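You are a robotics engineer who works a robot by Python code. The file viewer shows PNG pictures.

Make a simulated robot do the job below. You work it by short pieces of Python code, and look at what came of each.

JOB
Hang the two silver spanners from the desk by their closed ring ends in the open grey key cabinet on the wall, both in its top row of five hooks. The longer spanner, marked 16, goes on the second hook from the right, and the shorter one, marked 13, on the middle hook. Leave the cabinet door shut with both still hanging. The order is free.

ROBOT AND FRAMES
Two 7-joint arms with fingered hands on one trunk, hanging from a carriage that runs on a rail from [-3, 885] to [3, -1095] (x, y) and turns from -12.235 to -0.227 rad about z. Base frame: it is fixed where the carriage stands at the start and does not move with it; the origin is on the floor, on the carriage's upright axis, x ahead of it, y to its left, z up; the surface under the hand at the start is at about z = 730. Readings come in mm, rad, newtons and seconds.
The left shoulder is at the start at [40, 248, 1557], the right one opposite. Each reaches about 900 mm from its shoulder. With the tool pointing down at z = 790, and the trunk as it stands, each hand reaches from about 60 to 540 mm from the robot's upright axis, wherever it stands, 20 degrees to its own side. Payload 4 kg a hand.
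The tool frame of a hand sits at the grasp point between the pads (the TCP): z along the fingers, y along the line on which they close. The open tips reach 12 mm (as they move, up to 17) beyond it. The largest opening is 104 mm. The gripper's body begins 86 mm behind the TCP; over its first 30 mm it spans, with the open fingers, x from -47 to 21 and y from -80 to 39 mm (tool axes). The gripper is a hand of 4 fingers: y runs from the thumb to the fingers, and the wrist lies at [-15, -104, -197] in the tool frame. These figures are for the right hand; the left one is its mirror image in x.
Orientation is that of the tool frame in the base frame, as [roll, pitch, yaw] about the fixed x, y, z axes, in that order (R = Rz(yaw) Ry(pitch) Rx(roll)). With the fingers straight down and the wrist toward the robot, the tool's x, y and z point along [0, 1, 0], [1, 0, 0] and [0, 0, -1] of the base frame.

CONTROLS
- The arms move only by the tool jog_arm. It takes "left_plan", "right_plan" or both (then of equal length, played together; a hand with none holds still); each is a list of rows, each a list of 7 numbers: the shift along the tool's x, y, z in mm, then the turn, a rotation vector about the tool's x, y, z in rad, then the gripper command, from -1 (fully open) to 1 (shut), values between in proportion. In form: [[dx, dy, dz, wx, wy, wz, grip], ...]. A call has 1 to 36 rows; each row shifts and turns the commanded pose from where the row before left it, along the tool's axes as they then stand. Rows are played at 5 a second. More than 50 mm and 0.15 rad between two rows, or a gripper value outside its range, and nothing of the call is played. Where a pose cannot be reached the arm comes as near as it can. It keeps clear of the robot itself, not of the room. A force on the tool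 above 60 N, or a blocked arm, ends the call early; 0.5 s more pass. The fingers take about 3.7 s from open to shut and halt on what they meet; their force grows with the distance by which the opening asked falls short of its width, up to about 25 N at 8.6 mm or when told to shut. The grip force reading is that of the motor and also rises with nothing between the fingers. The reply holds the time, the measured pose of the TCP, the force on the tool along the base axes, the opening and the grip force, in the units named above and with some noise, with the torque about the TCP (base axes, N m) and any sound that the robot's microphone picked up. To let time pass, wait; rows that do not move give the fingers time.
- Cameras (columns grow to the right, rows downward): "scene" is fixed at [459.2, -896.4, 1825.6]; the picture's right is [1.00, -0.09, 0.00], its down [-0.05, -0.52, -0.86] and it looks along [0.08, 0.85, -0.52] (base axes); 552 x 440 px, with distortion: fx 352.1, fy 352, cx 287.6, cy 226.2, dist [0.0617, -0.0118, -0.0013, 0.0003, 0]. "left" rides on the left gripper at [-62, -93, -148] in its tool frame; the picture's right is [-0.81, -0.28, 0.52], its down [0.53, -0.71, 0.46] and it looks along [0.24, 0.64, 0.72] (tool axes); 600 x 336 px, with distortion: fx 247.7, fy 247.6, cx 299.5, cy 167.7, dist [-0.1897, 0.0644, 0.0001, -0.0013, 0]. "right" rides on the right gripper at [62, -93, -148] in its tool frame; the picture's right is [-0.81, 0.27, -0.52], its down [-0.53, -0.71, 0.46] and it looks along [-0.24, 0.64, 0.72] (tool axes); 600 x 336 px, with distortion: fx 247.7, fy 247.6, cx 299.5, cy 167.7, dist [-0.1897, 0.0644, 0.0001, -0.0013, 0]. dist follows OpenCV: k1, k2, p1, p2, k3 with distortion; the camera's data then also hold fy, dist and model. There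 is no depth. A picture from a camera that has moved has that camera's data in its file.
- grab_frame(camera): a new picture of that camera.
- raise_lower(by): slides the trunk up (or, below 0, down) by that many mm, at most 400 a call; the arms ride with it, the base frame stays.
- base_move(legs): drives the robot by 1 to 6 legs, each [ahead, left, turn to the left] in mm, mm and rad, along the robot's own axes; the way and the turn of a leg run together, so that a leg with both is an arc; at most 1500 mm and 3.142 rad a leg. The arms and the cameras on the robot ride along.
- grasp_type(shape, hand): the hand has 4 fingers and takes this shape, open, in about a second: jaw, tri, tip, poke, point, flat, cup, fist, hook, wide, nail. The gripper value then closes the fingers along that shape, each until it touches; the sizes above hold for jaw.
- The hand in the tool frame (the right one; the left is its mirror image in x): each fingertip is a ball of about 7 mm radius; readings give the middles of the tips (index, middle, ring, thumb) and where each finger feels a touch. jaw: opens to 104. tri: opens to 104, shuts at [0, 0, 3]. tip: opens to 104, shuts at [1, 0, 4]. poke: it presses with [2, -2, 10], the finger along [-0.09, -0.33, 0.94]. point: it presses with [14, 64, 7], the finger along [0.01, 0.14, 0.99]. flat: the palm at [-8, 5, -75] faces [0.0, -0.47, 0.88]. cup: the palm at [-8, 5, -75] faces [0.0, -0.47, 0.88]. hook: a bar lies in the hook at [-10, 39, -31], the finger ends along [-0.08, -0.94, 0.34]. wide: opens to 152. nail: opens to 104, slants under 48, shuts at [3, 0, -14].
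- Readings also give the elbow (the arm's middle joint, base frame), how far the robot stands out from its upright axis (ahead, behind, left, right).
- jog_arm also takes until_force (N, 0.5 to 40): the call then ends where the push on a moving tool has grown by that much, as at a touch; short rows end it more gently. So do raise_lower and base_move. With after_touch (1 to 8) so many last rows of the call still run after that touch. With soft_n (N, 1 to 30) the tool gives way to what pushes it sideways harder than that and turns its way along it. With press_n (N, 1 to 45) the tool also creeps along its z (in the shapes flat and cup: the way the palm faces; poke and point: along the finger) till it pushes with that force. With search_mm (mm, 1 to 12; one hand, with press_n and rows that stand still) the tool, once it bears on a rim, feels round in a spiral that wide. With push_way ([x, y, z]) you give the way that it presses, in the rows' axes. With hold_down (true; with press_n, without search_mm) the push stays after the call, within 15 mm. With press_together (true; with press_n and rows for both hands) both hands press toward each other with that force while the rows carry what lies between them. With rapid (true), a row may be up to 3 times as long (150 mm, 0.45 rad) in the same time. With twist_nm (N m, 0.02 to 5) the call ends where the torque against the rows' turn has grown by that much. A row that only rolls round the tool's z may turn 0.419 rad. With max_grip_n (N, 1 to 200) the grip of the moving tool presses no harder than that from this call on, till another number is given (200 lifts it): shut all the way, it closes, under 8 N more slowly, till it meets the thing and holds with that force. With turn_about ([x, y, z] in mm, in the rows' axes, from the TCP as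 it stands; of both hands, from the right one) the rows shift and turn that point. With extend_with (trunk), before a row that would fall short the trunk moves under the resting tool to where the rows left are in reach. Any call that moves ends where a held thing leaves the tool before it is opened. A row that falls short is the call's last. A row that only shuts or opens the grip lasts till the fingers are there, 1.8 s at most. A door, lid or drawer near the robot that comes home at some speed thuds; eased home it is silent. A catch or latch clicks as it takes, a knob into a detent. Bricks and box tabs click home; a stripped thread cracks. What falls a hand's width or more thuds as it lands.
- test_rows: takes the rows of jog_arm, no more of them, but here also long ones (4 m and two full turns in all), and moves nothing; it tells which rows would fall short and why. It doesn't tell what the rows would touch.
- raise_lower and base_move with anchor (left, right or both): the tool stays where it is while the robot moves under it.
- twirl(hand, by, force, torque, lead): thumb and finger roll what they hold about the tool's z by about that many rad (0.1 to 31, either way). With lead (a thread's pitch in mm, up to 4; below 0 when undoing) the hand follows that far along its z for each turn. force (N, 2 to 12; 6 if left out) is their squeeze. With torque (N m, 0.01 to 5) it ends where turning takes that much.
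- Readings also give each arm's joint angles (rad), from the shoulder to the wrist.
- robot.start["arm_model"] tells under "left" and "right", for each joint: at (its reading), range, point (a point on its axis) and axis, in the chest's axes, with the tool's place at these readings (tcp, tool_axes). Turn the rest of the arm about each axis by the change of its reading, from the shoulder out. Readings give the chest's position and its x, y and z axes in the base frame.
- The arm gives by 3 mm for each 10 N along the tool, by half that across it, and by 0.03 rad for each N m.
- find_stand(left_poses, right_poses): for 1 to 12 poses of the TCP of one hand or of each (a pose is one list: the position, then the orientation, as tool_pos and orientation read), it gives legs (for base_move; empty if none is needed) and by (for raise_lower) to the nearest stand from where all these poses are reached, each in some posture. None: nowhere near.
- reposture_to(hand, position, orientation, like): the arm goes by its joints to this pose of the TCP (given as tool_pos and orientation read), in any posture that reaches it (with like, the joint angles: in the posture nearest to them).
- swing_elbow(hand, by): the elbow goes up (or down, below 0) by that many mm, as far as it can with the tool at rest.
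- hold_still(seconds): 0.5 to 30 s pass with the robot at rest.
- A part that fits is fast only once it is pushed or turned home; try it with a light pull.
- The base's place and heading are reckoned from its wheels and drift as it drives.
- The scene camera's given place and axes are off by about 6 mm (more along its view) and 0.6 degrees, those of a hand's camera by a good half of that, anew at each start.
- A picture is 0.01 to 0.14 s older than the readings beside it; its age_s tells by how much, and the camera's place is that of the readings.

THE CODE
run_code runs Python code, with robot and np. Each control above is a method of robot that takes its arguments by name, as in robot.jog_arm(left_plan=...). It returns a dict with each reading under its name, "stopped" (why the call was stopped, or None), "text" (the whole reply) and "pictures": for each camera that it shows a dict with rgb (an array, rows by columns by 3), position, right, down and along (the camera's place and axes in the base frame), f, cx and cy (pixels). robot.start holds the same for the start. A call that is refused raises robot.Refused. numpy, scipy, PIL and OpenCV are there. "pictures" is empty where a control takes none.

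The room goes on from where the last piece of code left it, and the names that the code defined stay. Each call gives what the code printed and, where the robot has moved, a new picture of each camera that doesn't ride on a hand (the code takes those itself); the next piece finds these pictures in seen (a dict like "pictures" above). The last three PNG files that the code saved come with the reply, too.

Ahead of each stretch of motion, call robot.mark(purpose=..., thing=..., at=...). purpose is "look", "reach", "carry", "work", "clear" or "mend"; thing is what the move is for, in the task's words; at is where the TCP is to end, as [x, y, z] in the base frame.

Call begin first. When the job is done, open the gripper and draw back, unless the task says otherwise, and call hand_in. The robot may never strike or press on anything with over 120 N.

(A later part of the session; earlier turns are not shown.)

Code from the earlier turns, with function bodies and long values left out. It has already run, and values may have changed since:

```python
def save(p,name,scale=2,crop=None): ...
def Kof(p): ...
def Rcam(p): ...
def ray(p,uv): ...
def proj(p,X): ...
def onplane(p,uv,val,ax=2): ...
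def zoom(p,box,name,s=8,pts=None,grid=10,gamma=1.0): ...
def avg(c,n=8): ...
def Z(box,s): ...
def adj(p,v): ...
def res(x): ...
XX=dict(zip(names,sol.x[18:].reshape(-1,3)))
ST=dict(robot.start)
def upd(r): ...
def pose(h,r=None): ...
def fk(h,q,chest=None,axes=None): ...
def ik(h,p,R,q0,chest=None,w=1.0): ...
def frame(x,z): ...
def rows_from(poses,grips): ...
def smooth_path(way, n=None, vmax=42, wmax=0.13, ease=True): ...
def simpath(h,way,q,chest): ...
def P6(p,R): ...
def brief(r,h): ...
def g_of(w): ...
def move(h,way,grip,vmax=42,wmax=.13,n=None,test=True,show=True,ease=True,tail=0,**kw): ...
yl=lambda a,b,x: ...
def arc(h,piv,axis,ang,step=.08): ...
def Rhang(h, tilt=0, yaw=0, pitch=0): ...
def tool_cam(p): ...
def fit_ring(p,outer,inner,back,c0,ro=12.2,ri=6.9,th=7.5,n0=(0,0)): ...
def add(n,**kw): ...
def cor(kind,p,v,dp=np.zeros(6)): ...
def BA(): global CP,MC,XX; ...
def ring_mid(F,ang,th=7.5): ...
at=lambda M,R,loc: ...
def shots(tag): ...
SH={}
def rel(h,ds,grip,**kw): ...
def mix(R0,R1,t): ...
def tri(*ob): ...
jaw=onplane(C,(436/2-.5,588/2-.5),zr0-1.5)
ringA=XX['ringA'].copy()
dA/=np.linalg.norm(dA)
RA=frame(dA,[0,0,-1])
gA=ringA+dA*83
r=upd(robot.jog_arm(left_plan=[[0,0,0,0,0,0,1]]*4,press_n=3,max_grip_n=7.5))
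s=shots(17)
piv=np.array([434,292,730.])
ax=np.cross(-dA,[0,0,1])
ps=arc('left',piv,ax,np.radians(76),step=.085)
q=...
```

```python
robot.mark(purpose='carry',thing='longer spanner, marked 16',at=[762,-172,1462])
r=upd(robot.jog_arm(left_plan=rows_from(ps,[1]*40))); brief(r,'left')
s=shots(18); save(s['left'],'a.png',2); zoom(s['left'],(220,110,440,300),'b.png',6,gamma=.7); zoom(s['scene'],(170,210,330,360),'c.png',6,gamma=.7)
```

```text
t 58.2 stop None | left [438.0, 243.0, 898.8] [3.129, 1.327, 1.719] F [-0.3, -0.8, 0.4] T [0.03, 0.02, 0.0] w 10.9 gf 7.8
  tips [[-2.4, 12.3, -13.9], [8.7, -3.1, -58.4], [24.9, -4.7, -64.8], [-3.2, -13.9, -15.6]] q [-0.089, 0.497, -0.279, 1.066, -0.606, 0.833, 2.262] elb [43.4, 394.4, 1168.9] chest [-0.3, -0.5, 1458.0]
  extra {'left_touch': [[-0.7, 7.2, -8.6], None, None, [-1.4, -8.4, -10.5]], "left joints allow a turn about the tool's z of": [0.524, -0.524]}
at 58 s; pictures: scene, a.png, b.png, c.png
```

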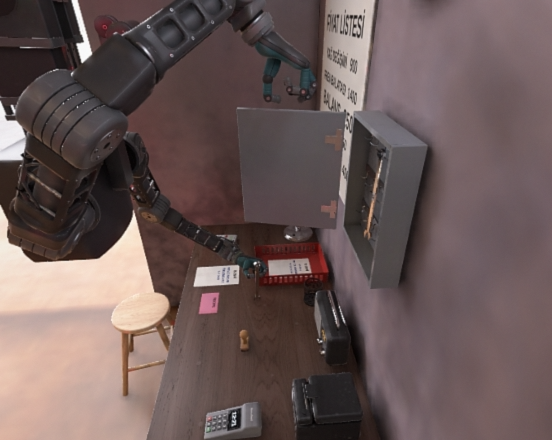

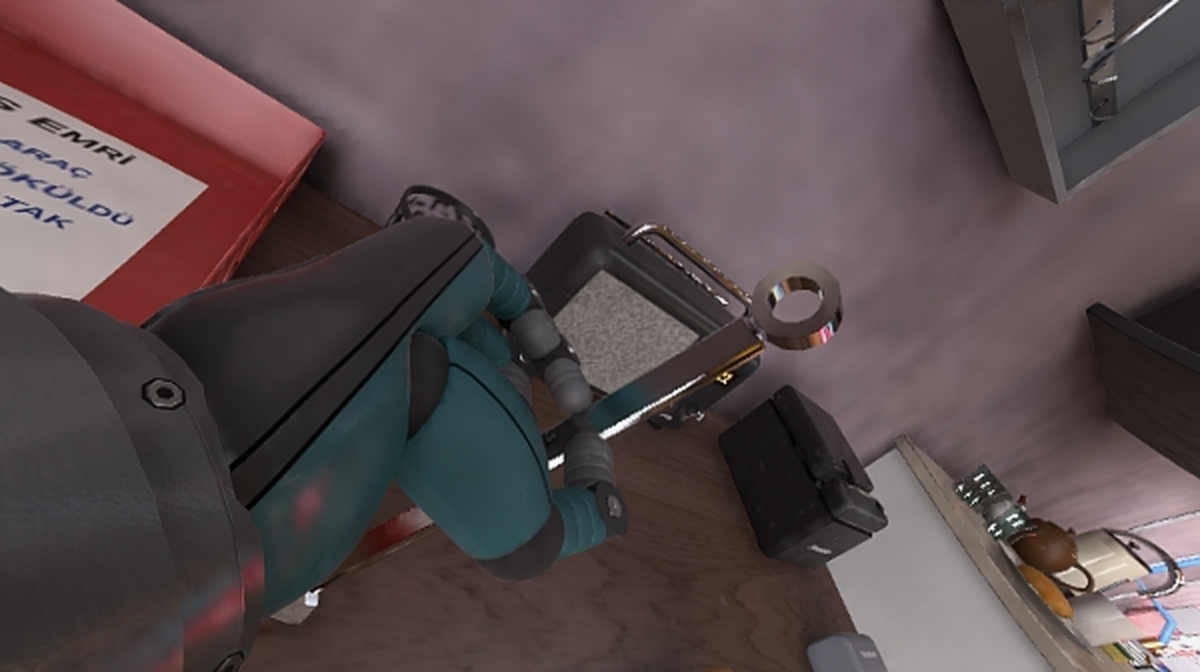

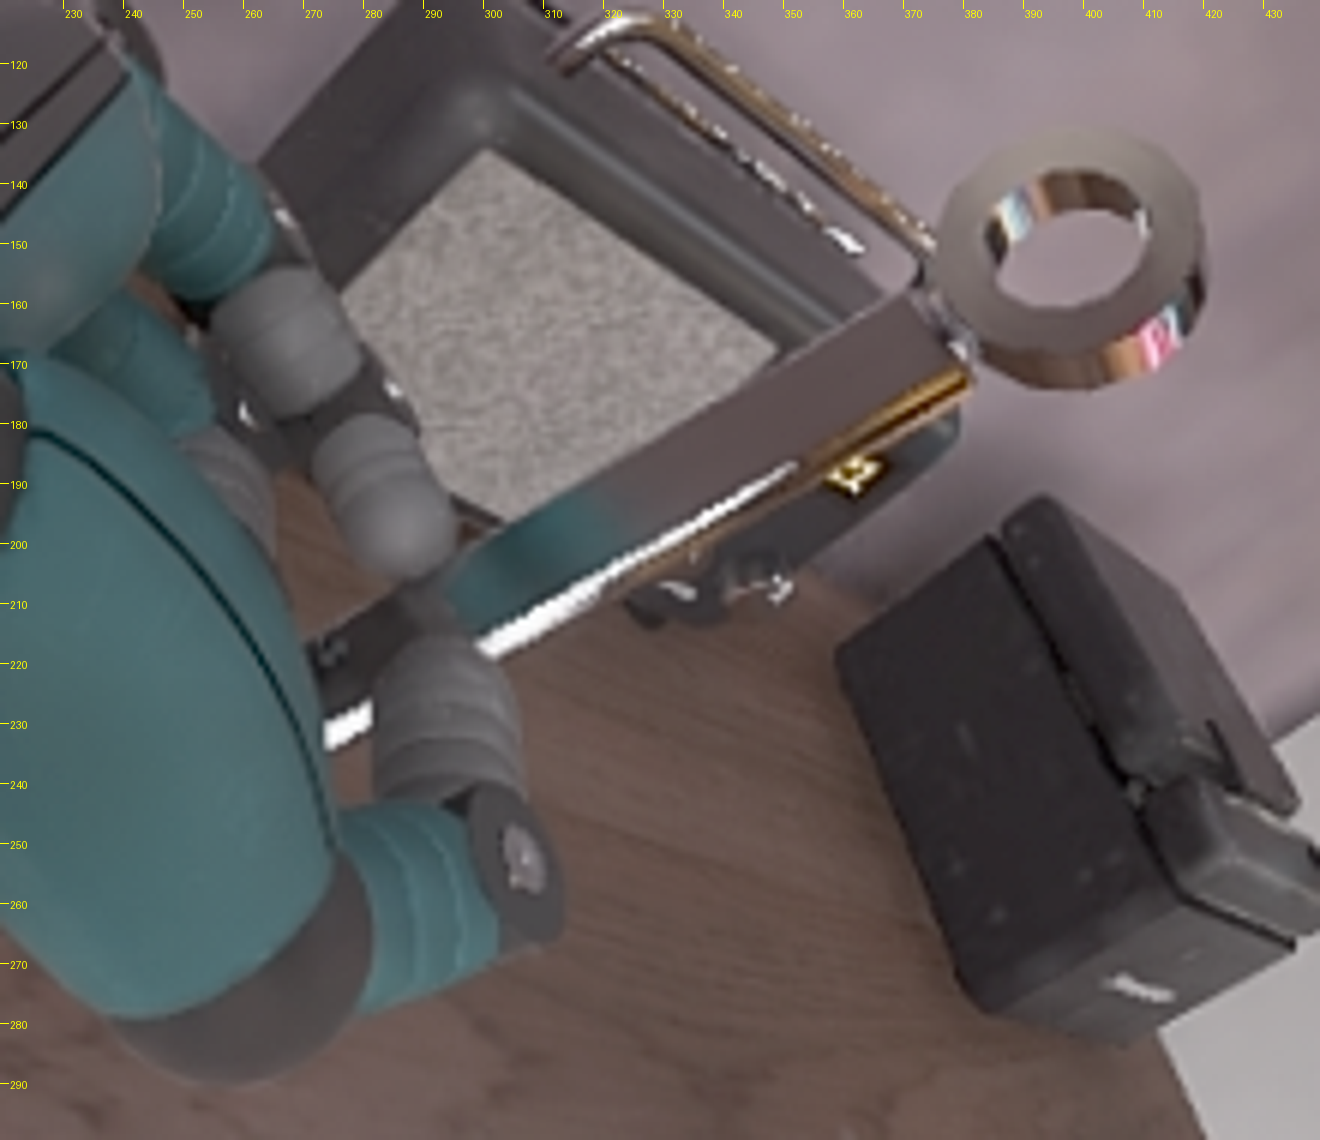

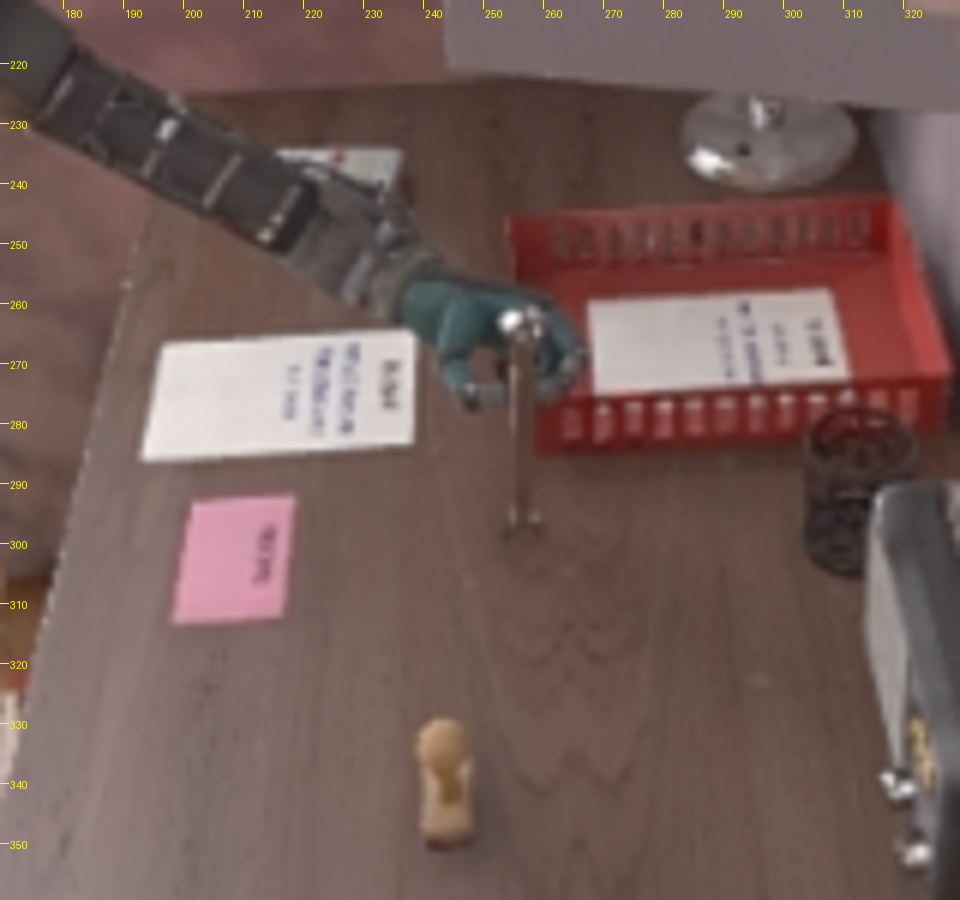

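```python
way=[pose('left'),(np.array([440,240,935.]),Rhang('left',0,-73,7)),(np.array([470,170,985.]),Rhang('left',0,-35,6)),(np.array([500,95,1040.]),Rhang('left',0,0,6))]
q=simpath('left',way,np.array(ST['left_joint angles']),None)
q=simpath('left',[way[-1],(np.array([660,100,1470.]),Rhang('left',0,0,6)),(np.array([762,88,1462.]),Rhang('left',0,0,1))],q,None)
ps=smooth_path(way,vmax=25,wmax=.1)
t=robot.test_rows(left_plan=rows_from(ps,[1]*40)+rows_from([way[-1],(np.array([660,100,1470.]),Rhang('left',0,0,6)),(np.array([762,88,1462.]),Rhang('left',7,0,1))],[1]*3)); print(len(ps),t['text'])
if 'fall short' not in t['text']:
    r=upd(robot.jog_arm(left_plan=rows_from(ps,[1]*40))); brief(r,'left')
    s=shots(19); save(s['left'],'a.png',2)
    if r['stopped'] is None and r['left_width']>7:
        r=upd(robot.base_move(legs=[[0,-260,0]])); print(r['text'])
        s=shots(20); save(s['left'],'b.png',2); save(s['right'],'c.png',2)
```

```text
0 [438. 243. 899.] [-0.09  0.5  -0.28  1.07 -0.6   0.84  2.26] 0.0 elb [  42.  395. 1167.]
4 [445. 229. 953.] [-0.33  0.34 -0.08  1.41 -0.49  0.57  2.2 ] 0.0 elb [ -31.  353. 1158.]
8 [470. 170. 985.] [-0.42 -0.29  0.13  1.61 -0.54  0.35  1.8 ] 0.0 elb [ -59.  158. 1160.]
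12 [ 494.  111. 1028.] [-0.34 -0.4  -0.2   1.51  0.89  0.76  0.31] 0.0 elb [ -31.  116. 1169.]
end [-0.26 -0.4  -0.29  1.42  1.03  0.98  0.2 ] 0.0 [[  -6.  113. 1165.]
 [ 302.   -9. 1046.]]
0 [ 500.   95. 1040.] [-0.26 -0.4  -0.29  1.42  1.03  0.98  0.2 ] 0.0 elb [  -6.  113. 1165.]
4 [ 508.   97. 1185.] [-0.31 -0.4  -0.46  1.85  1.28  0.96 -0.29] 0.0 elb [ -23.  108. 1170.]
8 [ 539.   99. 1334.] [-0.03 -0.4  -0.56  2.02  1.57  1.14 -0.78] 0.0 elb [  56.  106. 1165.]
12 [ 589.  100. 1430.] [ 0.34 -0.4  -0.5   1.94  1.76  1.32 -0.99] 0.0 elb [ 163.  107. 1191.]
16 [ 651.  100. 1469.] [ 0.59 -0.4  -0.4   1.74  1.86  1.34 -0.99] 0.0 elb [ 227.  110. 1230.]
20 [ 750.   90. 1464.] [ 0.83 -0.37 -0.31  1.3   1.85  1.21 -0.69] 0.0 elb [ 280.  123. 1277.]
end [ 0.86 -0.36 -0.3   1.23  1.85  1.2  -0.64] 0.0 [[ 286.  124. 1285.]
 [ 565.  -16. 1450.]]
18 every row is in reach
left fingertips at the last pose, as now bent (base frame): [[752.0, 100.0, 1462.0], [708.0, 84.0, 1453.0], [700.0, 80.0, 1437.0], [751.0, 74.0, 1465.0]]
t 64.2 stop None | left [503.3, 93.2, 1039.4] [3.141, 1.464, -3.14] F [-0.2, 0.8, -1.4] T [-0.01, -0.02, 0.01] w 11.4 gf 7.4
  tips [[-4.3, 10.8, -15.0], [9.5, -1.4, -59.2], [25.1, -3.3, -64.8], [-2.5, -15.8, -14.2]] q [0.185, 0.147, -1.052, 1.41, 1.908, 1.628, 0.133] elb [113.9, 268.2, 1143.5] chest [-0.0, -0.4, 1458.7]
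  extra {'left_touch': [[0.9, 5.2, -10.1], None, None, [0.2, -9.4, -7.2]], "left joints allow a turn about the tool's z of": [3.491, -1.745]}
clock: 66.3
left_tool_pos: [502.9, -168.5, 1038.6]
left_orientation: [3.141, 1.464, -3.14]
left_contact_force: [0.4, -0.2, -1.7]
left_ft_torque: [-0.02, -0.02, 0.0]
left_width: 10.6
left_grasp_force: 7.2
left_shape: nail
left_fingertips: [[-3.2, 10.9, -14.3], [9.5, -1.4, -59.2], [25.1, -3.3, -64.8], [-2.2, -13.9, -15.2]]
left_touch: [[0.3, 7.2, -7.7], -, -, [1.3, -8.1, -8.9]]
left_joint angles: [0.185, 0.148, -1.052, 1.41, 1.908, 1.628, 0.133]
left_elbow: [114.5, 9.6, 1139.8]
right_tool_pos: [533.9, -393.0, 1664.5]
right_orientation: [3.14, -0.003, 1.58]
right_contact_force: [-0.2, -0.5, -0.7]
right_ft_torque: [-0.04, 0.03, 0.04]
right_width: 32.7
right_grasp_force: 0.1
right_shape: nail
right_fingertips: [[2.2, 24.0, -13.1], [-7.0, -4.4, -48.5], [-24.8, -7.2, -55.8], [2.4, -23.9, -14.9]]
right_joint angles: [2.539, 0.508, -1.822, 1.346, -1.271, 1.539, -2.349]
right_elbow: [217.4, -641.3, 1698.7]
trunk travel left (down, up): [-580.0, 183.0]
robot x, y, heading: [-0.8, -262.2, -0.003]
stands out: [596.0, 94.0, 347.0, 458.0]
chest position: [1.2, -262.1, 1456.3]
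chest axes: [[1.0, -0.0001, -0.0001], [0.0001, 1.0, -0.0001], [0.0001, 0.0001, 1.0]]
at 66 s; pictures: scene, a.png, b.png, c.png
```

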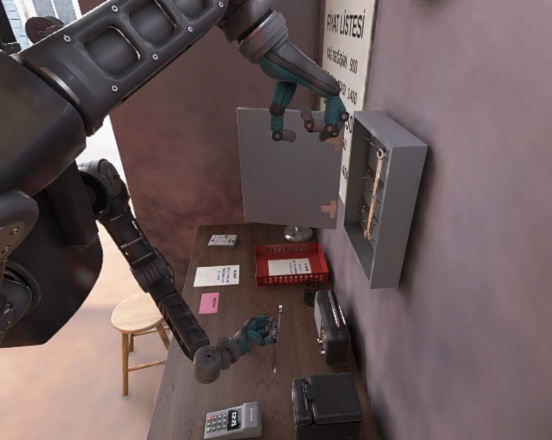

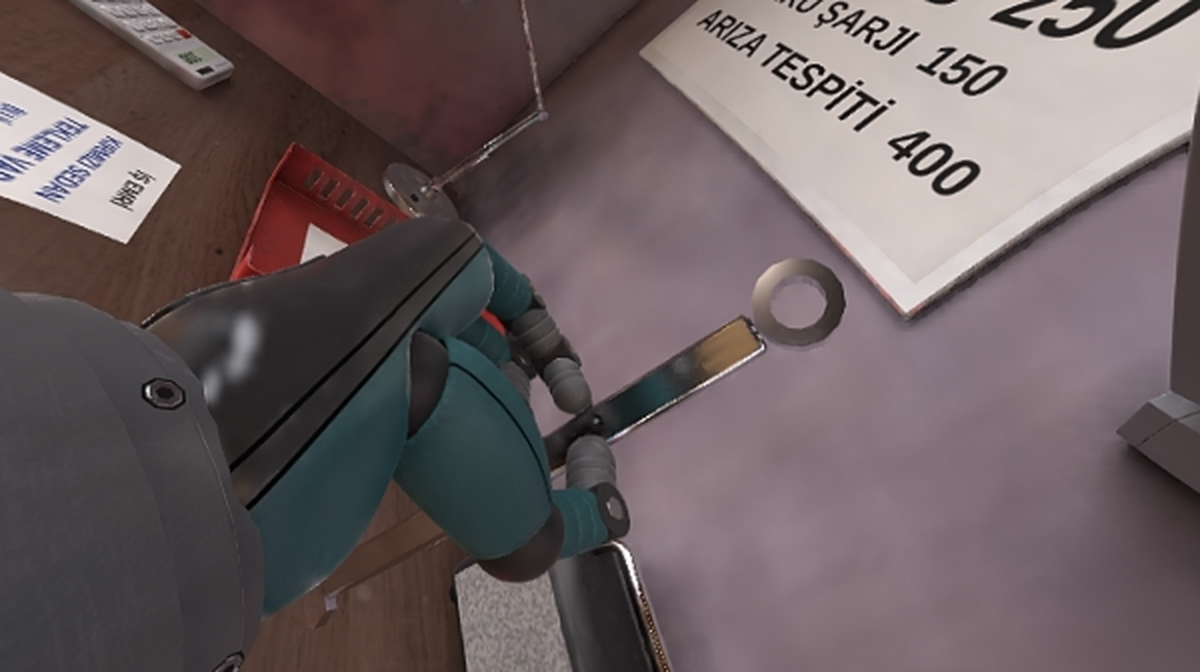

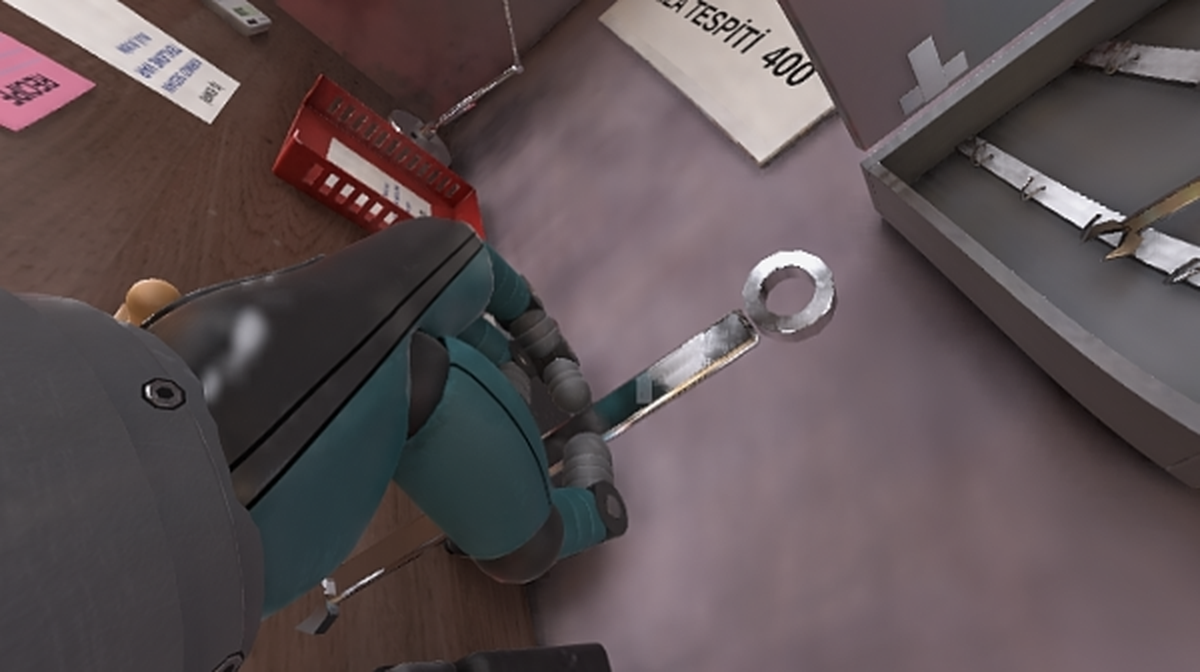

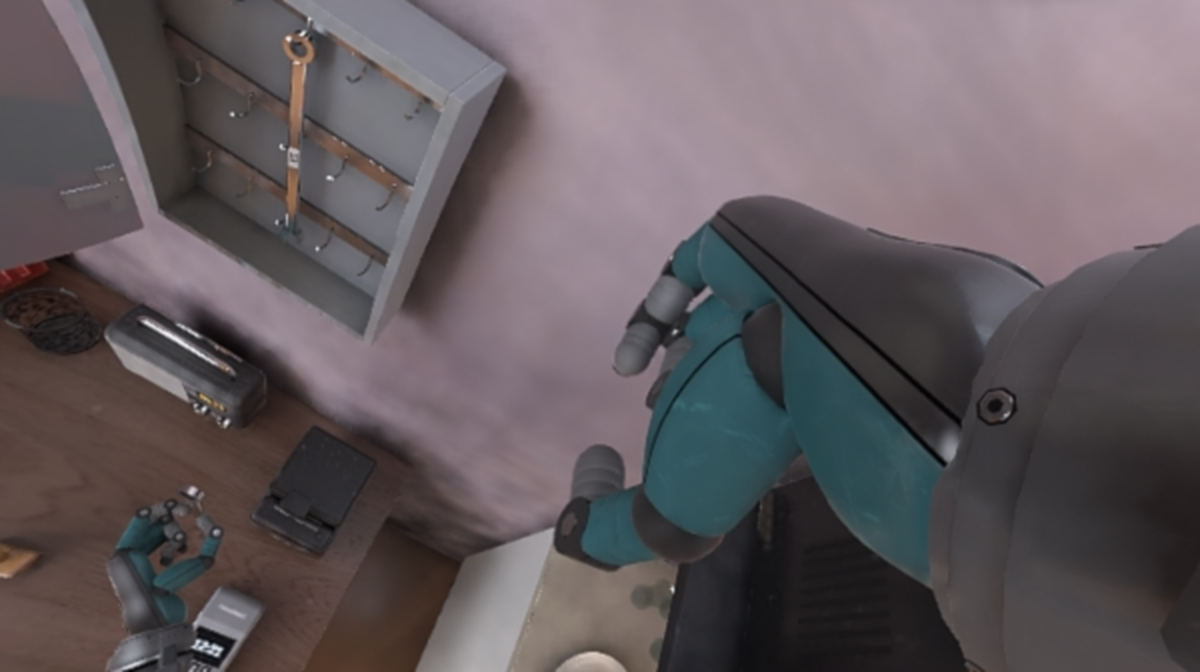

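```python
zoom(SH[19]['left'],(220,110,440,300),'a.png',6,gamma=.7);zoom(SH[20]['left'],(220,110,440,300),'b.png',6,gamma=.7); zoom(SH[20]['right'],(50,230,130,310),'c.png',12,gamma=.7)
```

```text
at 66 s; pictures: a.png, b.png, c.png
```

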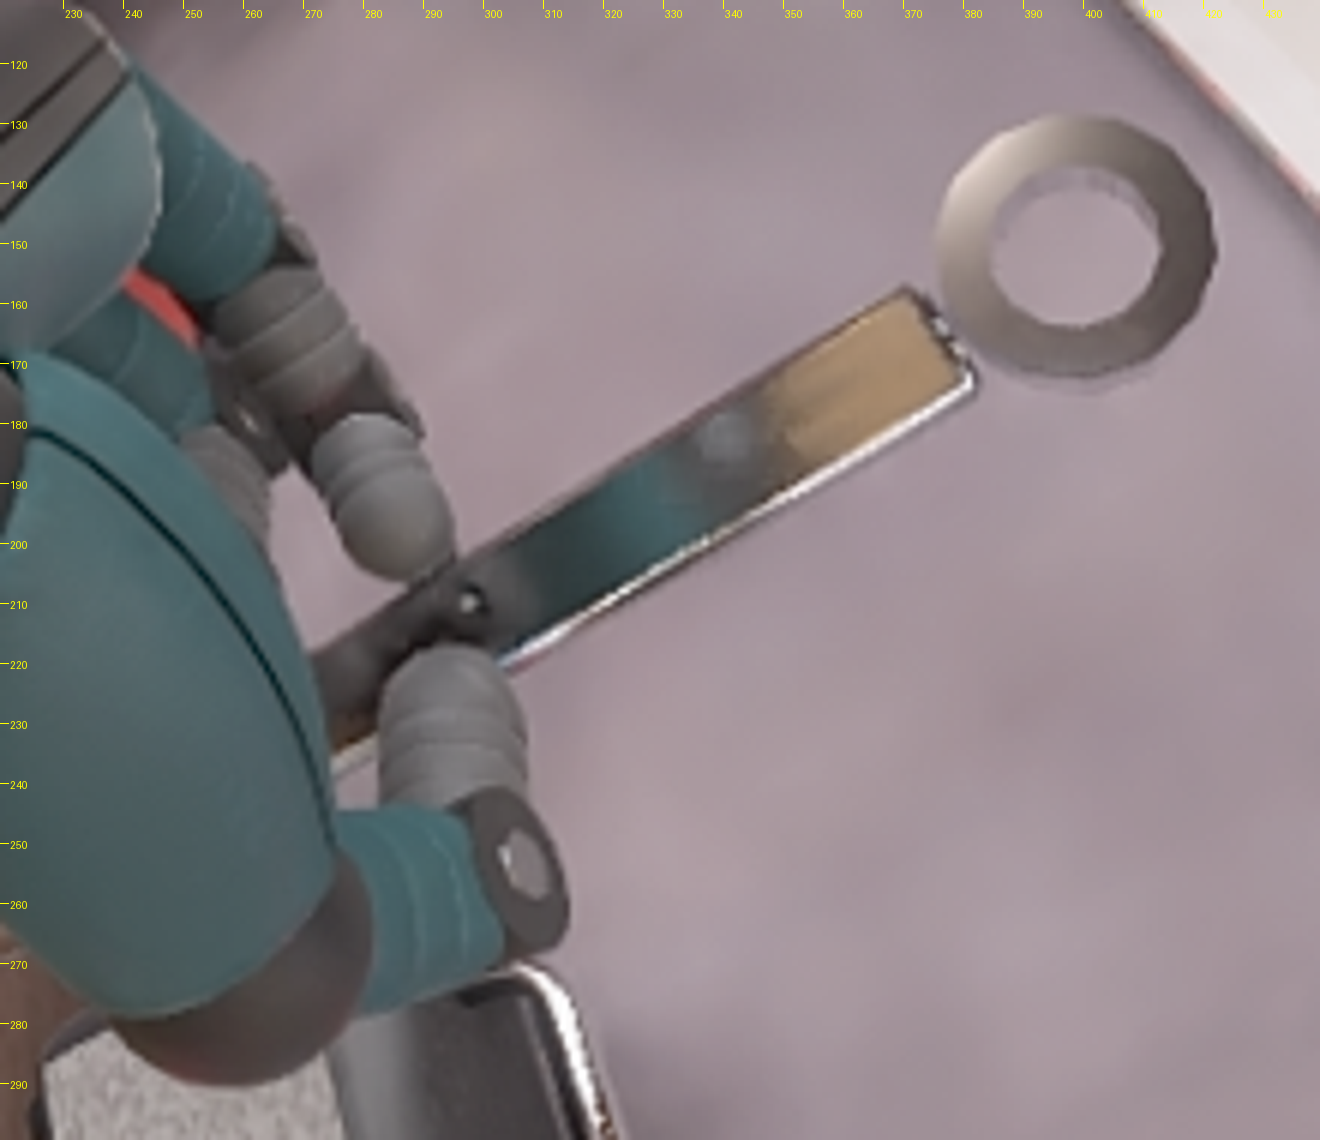

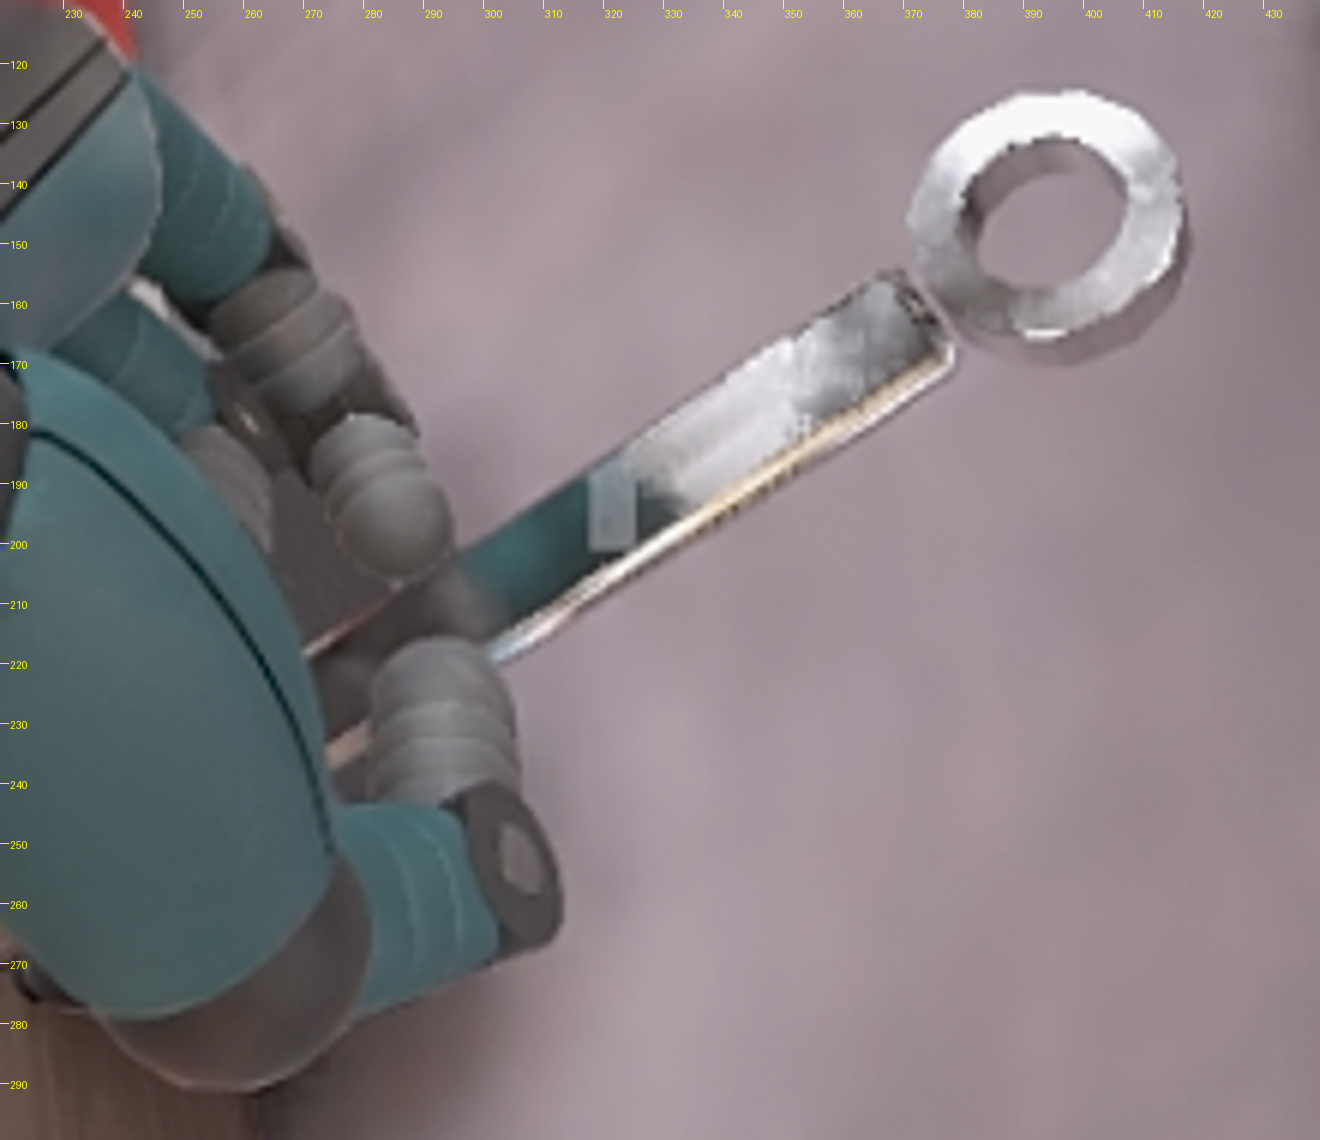

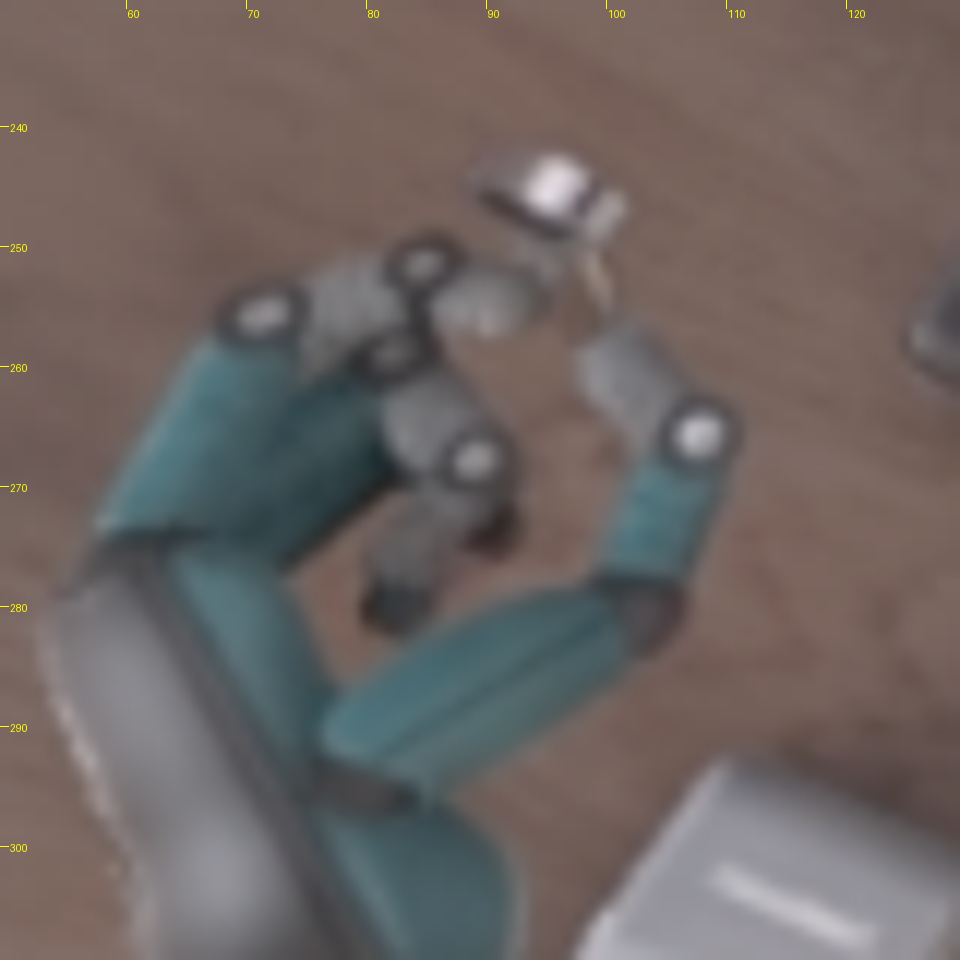

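```python
zf=Z((220,110),6)
fA=fit_ring(SH[20]['left'],[zf(*u) for u in[(908,215),(945,140),(1020,95),(1085,90),(1150,125),(1183,200),(1150,285),(1050,339),(960,315)]],[zf(*u) for u in[(960,215),(990,160),(1055,134),(1110,160),(1127,205),(1095,268),(1035,290),(980,268)]],[zf(*u) for u in[(1194,240),(1150,330),(1060,367)]],[-80,0,-12],ro=14.3,ri=8.5,th=7.5,n0=(0,0));print(fA)
print(fit_ring(SH[17]['left'],[zf(*u) for u in[(923,235),(960,160),(1040,110),(1095,106),(1165,135),(1200,205),(1160,295),(1045,346),(960,315)]],[zf(*u) for u in[(977,235),(1010,175),(1075,153),(1125,178),(1141,215),(1110,272),(1050,294),(995,275)]],[zf(*u) for u in[(1211,250),(1170,335),(1070,378)]],[-80,0,-12],ro=14.3,ri=8.5,th=7.5,n0=(0,0)))
zoom(SH[20]['right'],(110,0,270,190),'a.png',7,gamma=.7,pts=proj(SH[20]['right'],[XX[k] for k in['t3','t4','t5','m2','m3','m4','m5','b3','b4','TRf','TRb','BRf']]))
```

```text
(array([-85.324,   2.27 , -14.722]), array([-6.046, -2.021]), np.float64(0.26761433122350375))
(array([-85.103,   0.155, -12.364]), array([-0.266, -0.55 ]), np.float64(0.1519268226420692))
at 66 s; pictures: a.png
```

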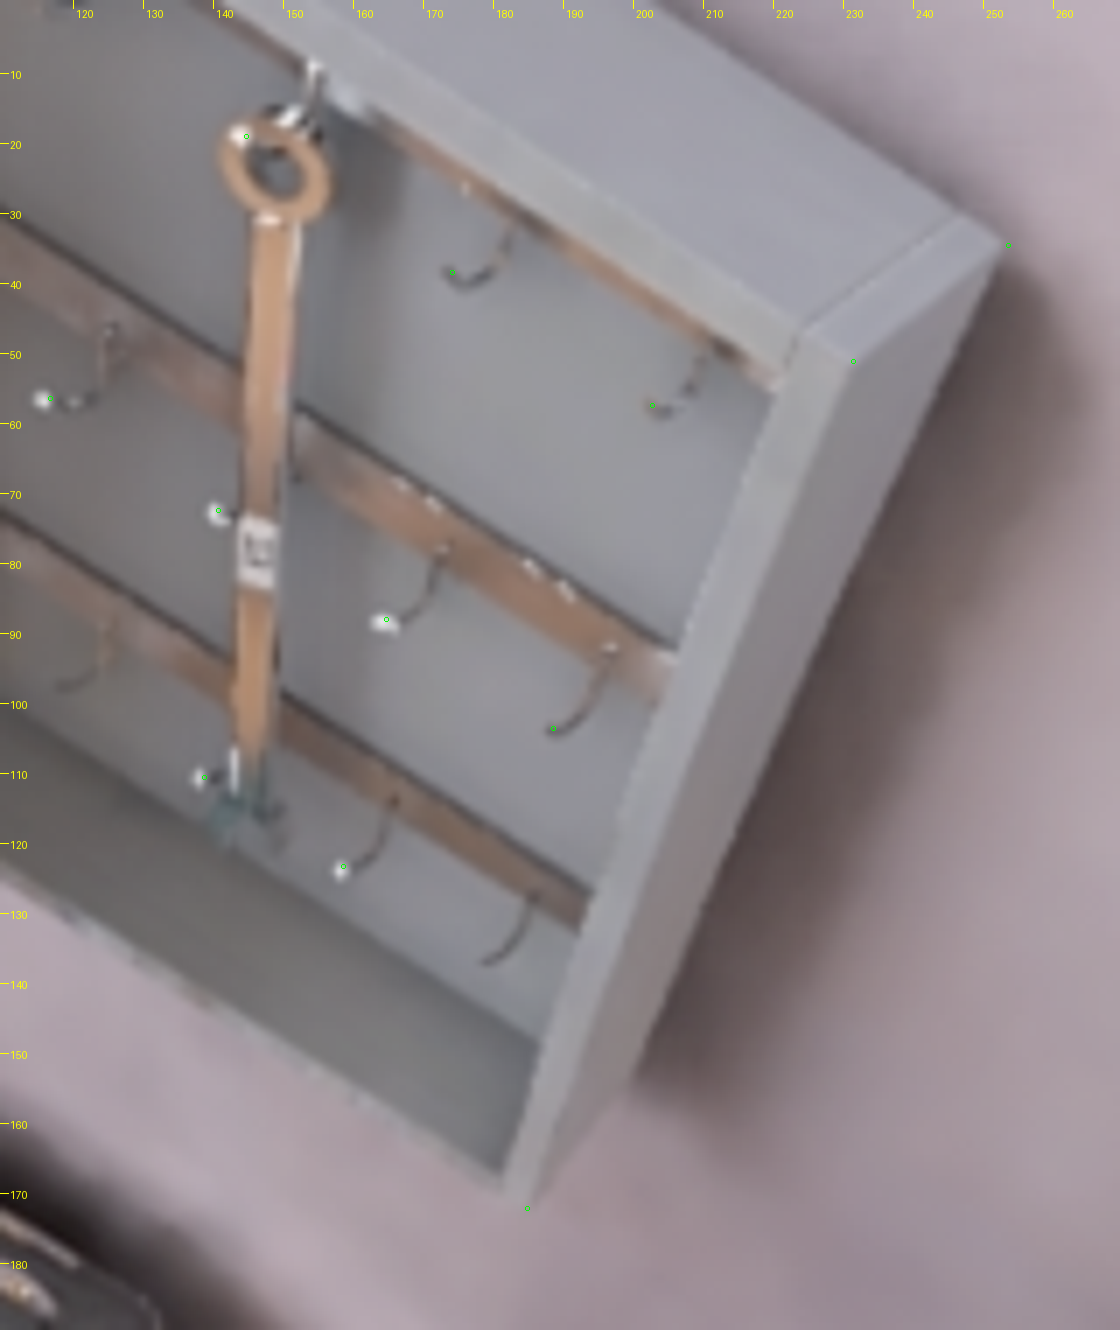

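```python
FA=np.array([-85.3,2.3,-14.5]); MA=ring_mid(FA,(-6,-2)); HA=XX['t4']+[0,.5,0]
Rh=Rhang('left',3,0,7)
tgt=at(HA+[-16,0,-.5],Rh,MA); print(tgt[0])
r=move('left',[([585,-166,1330],Rhang('left',1,0,7)),([660,tgt[0][1],tgt[0][2]-3],Rh),tgt],1,vmax=34,wmax=.08)
s=shots(21); p,R=pose('left'); print('M',p+R@MA,HA); F=p+R@FA
zoom(s['left'],(330,100,470,220),'a.png',9,gamma=.7,pts=proj(s['left'],[HA,F]))
zoom(s['right'],(110,0,230,170),'b.png',8,gamma=.7,pts=proj(s['right'],[HA,F]))
save(s['left'],'c.png',2)
```

```text
[ 728.412 -162.454 1468.444]
t 70.3 stop None | left [730.3, -162.5, 1466.5] [-2.774, 1.436, -2.776] F [0.1, 0.9, -0.7] T [0.0, 0.01, 0.0] w 11.6 gf 7.6
  tips [[-3.2, 10.9, -14.3], [9.5, -1.4, -59.2], [25.1, -3.3, -64.8], [-2.2, -13.9, -15.2]] q [1.002, -0.03, -0.698, 1.419, 2.393, 1.614, -0.641] elb [325.7, -45.4, 1303.4] chest [1.3, -262.6, 1456.0]
  extra {'left_touch': [[1.4, 7.2, -8.9], None, None, [-0.3, -8.8, -7.6]], "left joints allow a turn about the tool's z of": [3.665, -1.571]}
M [ 730.332 -155.653 1552.377] [ 744.131 -155.259 1554.792]
at 70 s; pictures: scene, a.png, b.png, c.png
```

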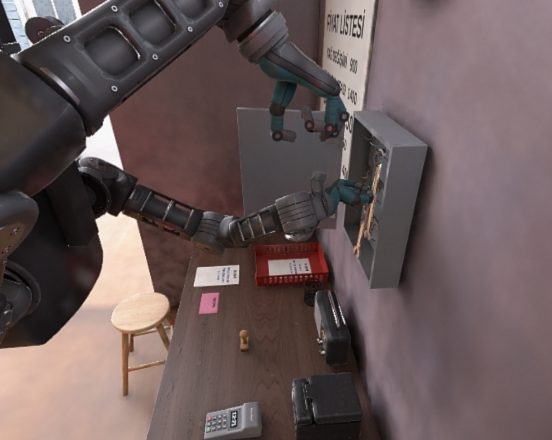

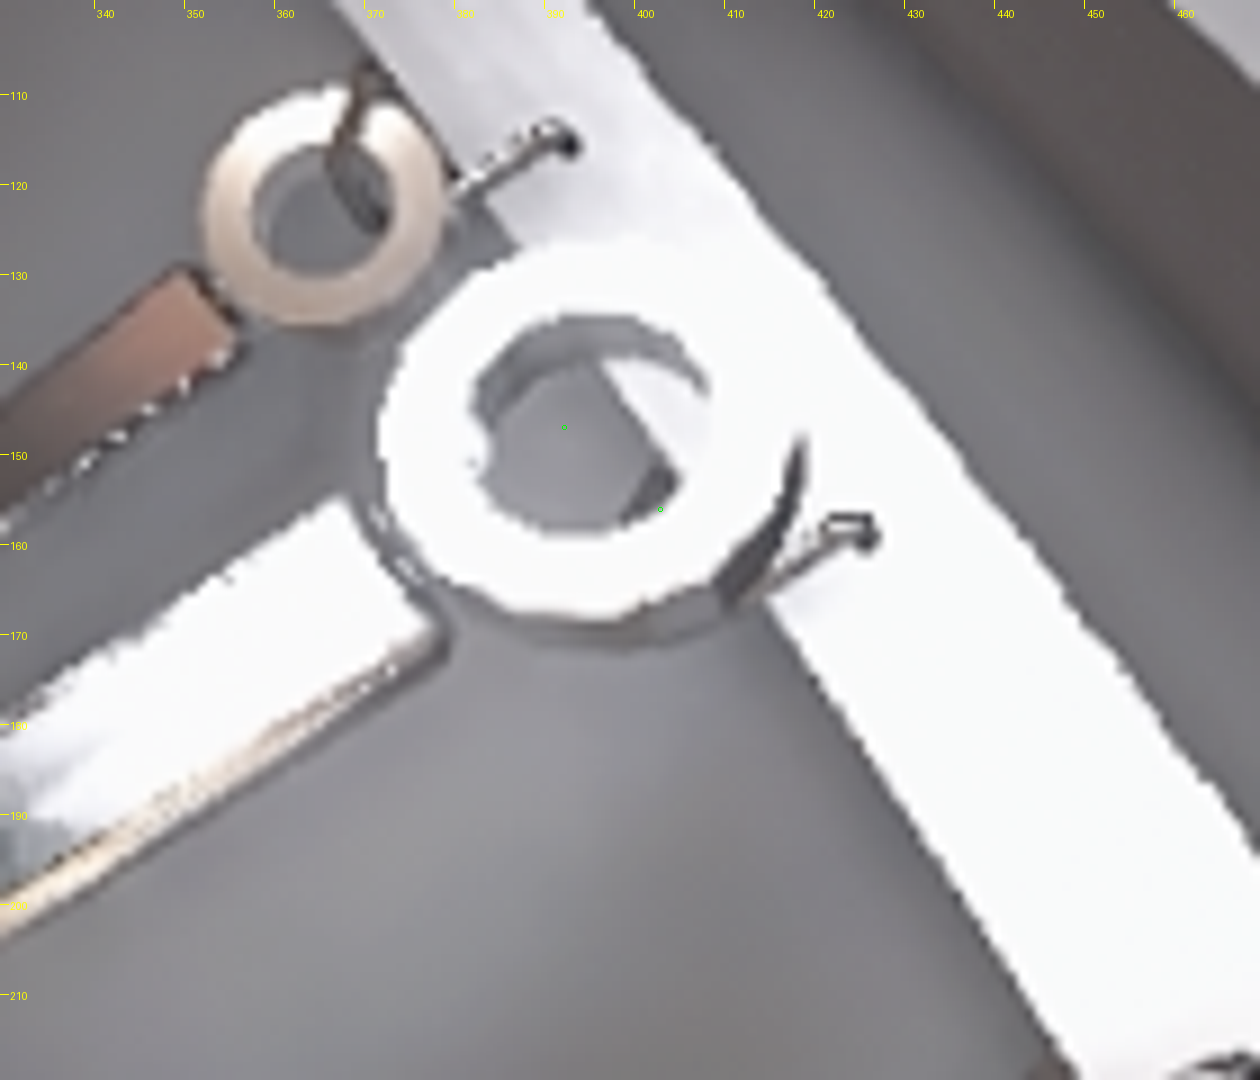

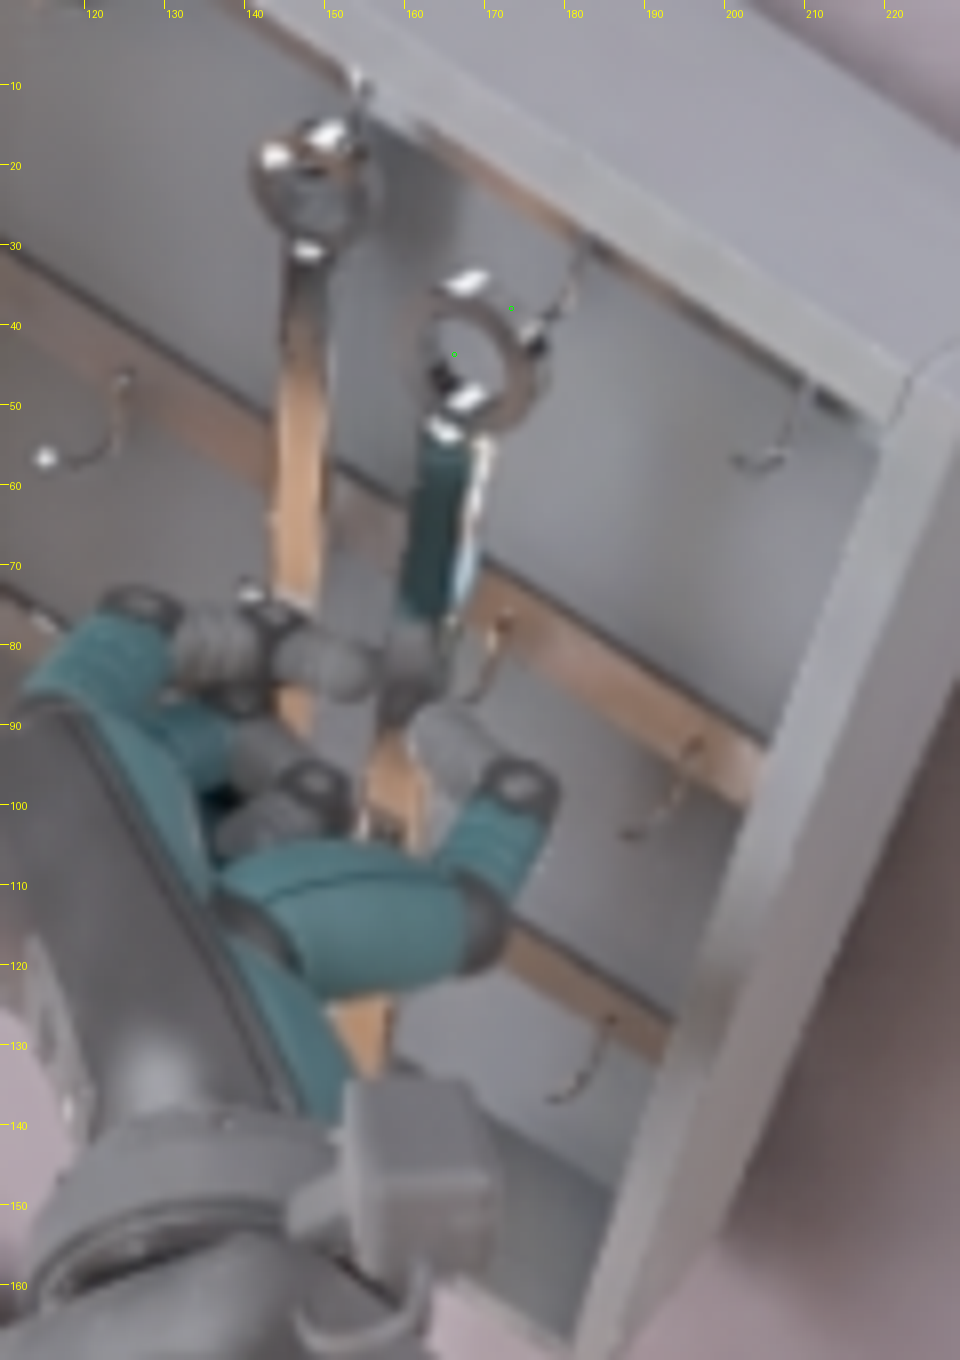

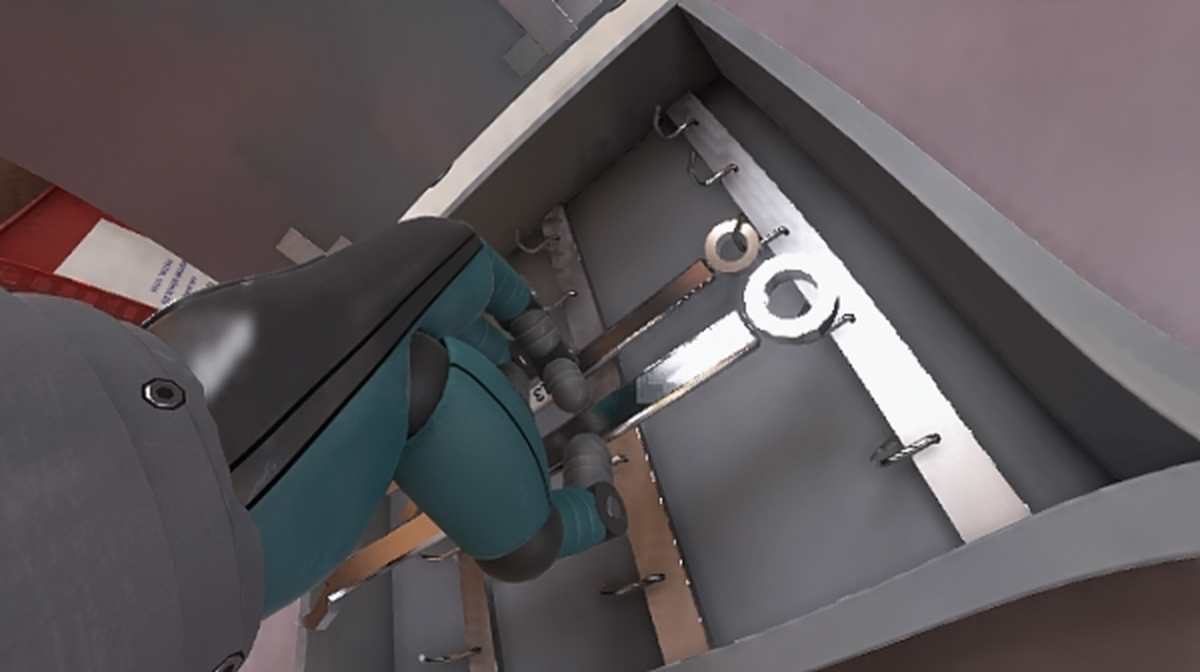

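```python
za=Z((330,100),9);zb=Z((110,0),8);zq=Z((110,0),7)
Fm,e=tri((s['left'],za(587,428)),(s['right'],zb(466,360))); Hm,e2=tri((s['left'],za(658,485)),(SH[20]['right'],zq(449,273)))
print(Fm,e,Hm,e2,'tool',R.T@(Fm-p))
print('t3',tri((s['left'],za(367,72)),(s['right'],zb(275,155))))
print(fit_ring(s['left'],[za(*u) for u in[(380,440),(400,355),(450,292),(510,258),(790,470),(720,572),(590,615),(470,590),(405,525)]],[za(*u) for u in[(471,405),(520,338),(595,316),(670,336),(708,400),(690,475),(570,535),(495,508)]],[za(*u) for u in[(805,470),(735,610),(620,652)]],[-84,0,-12],ro=14.3,ri=8.5,th=7.5,n0=(0,0)))
zoom(s['scene'],(320,130,410,280),'c.png',8,gamma=.7,pts=proj(s['scene'],[HA,Fm]))
zoom(s['left'],(130,230,260,336),'b.png',8,gamma=.7)
```

```text
[ 725.331 -158.642 1554.052] [0.532 0.532] [ 741.851 -155.57  1555.673] [0.677 0.677] tool [-86.32   -0.37  -15.929]
t3 (array([ 741.943, -103.486, 1555.692]), array([0.342, 0.342]))
(array([-86.643,   1.77 , -14.412]), array([-8.335,  1.523]), np.float64(0.24298259500777625))
at 70 s; pictures: c.png, b.png
```

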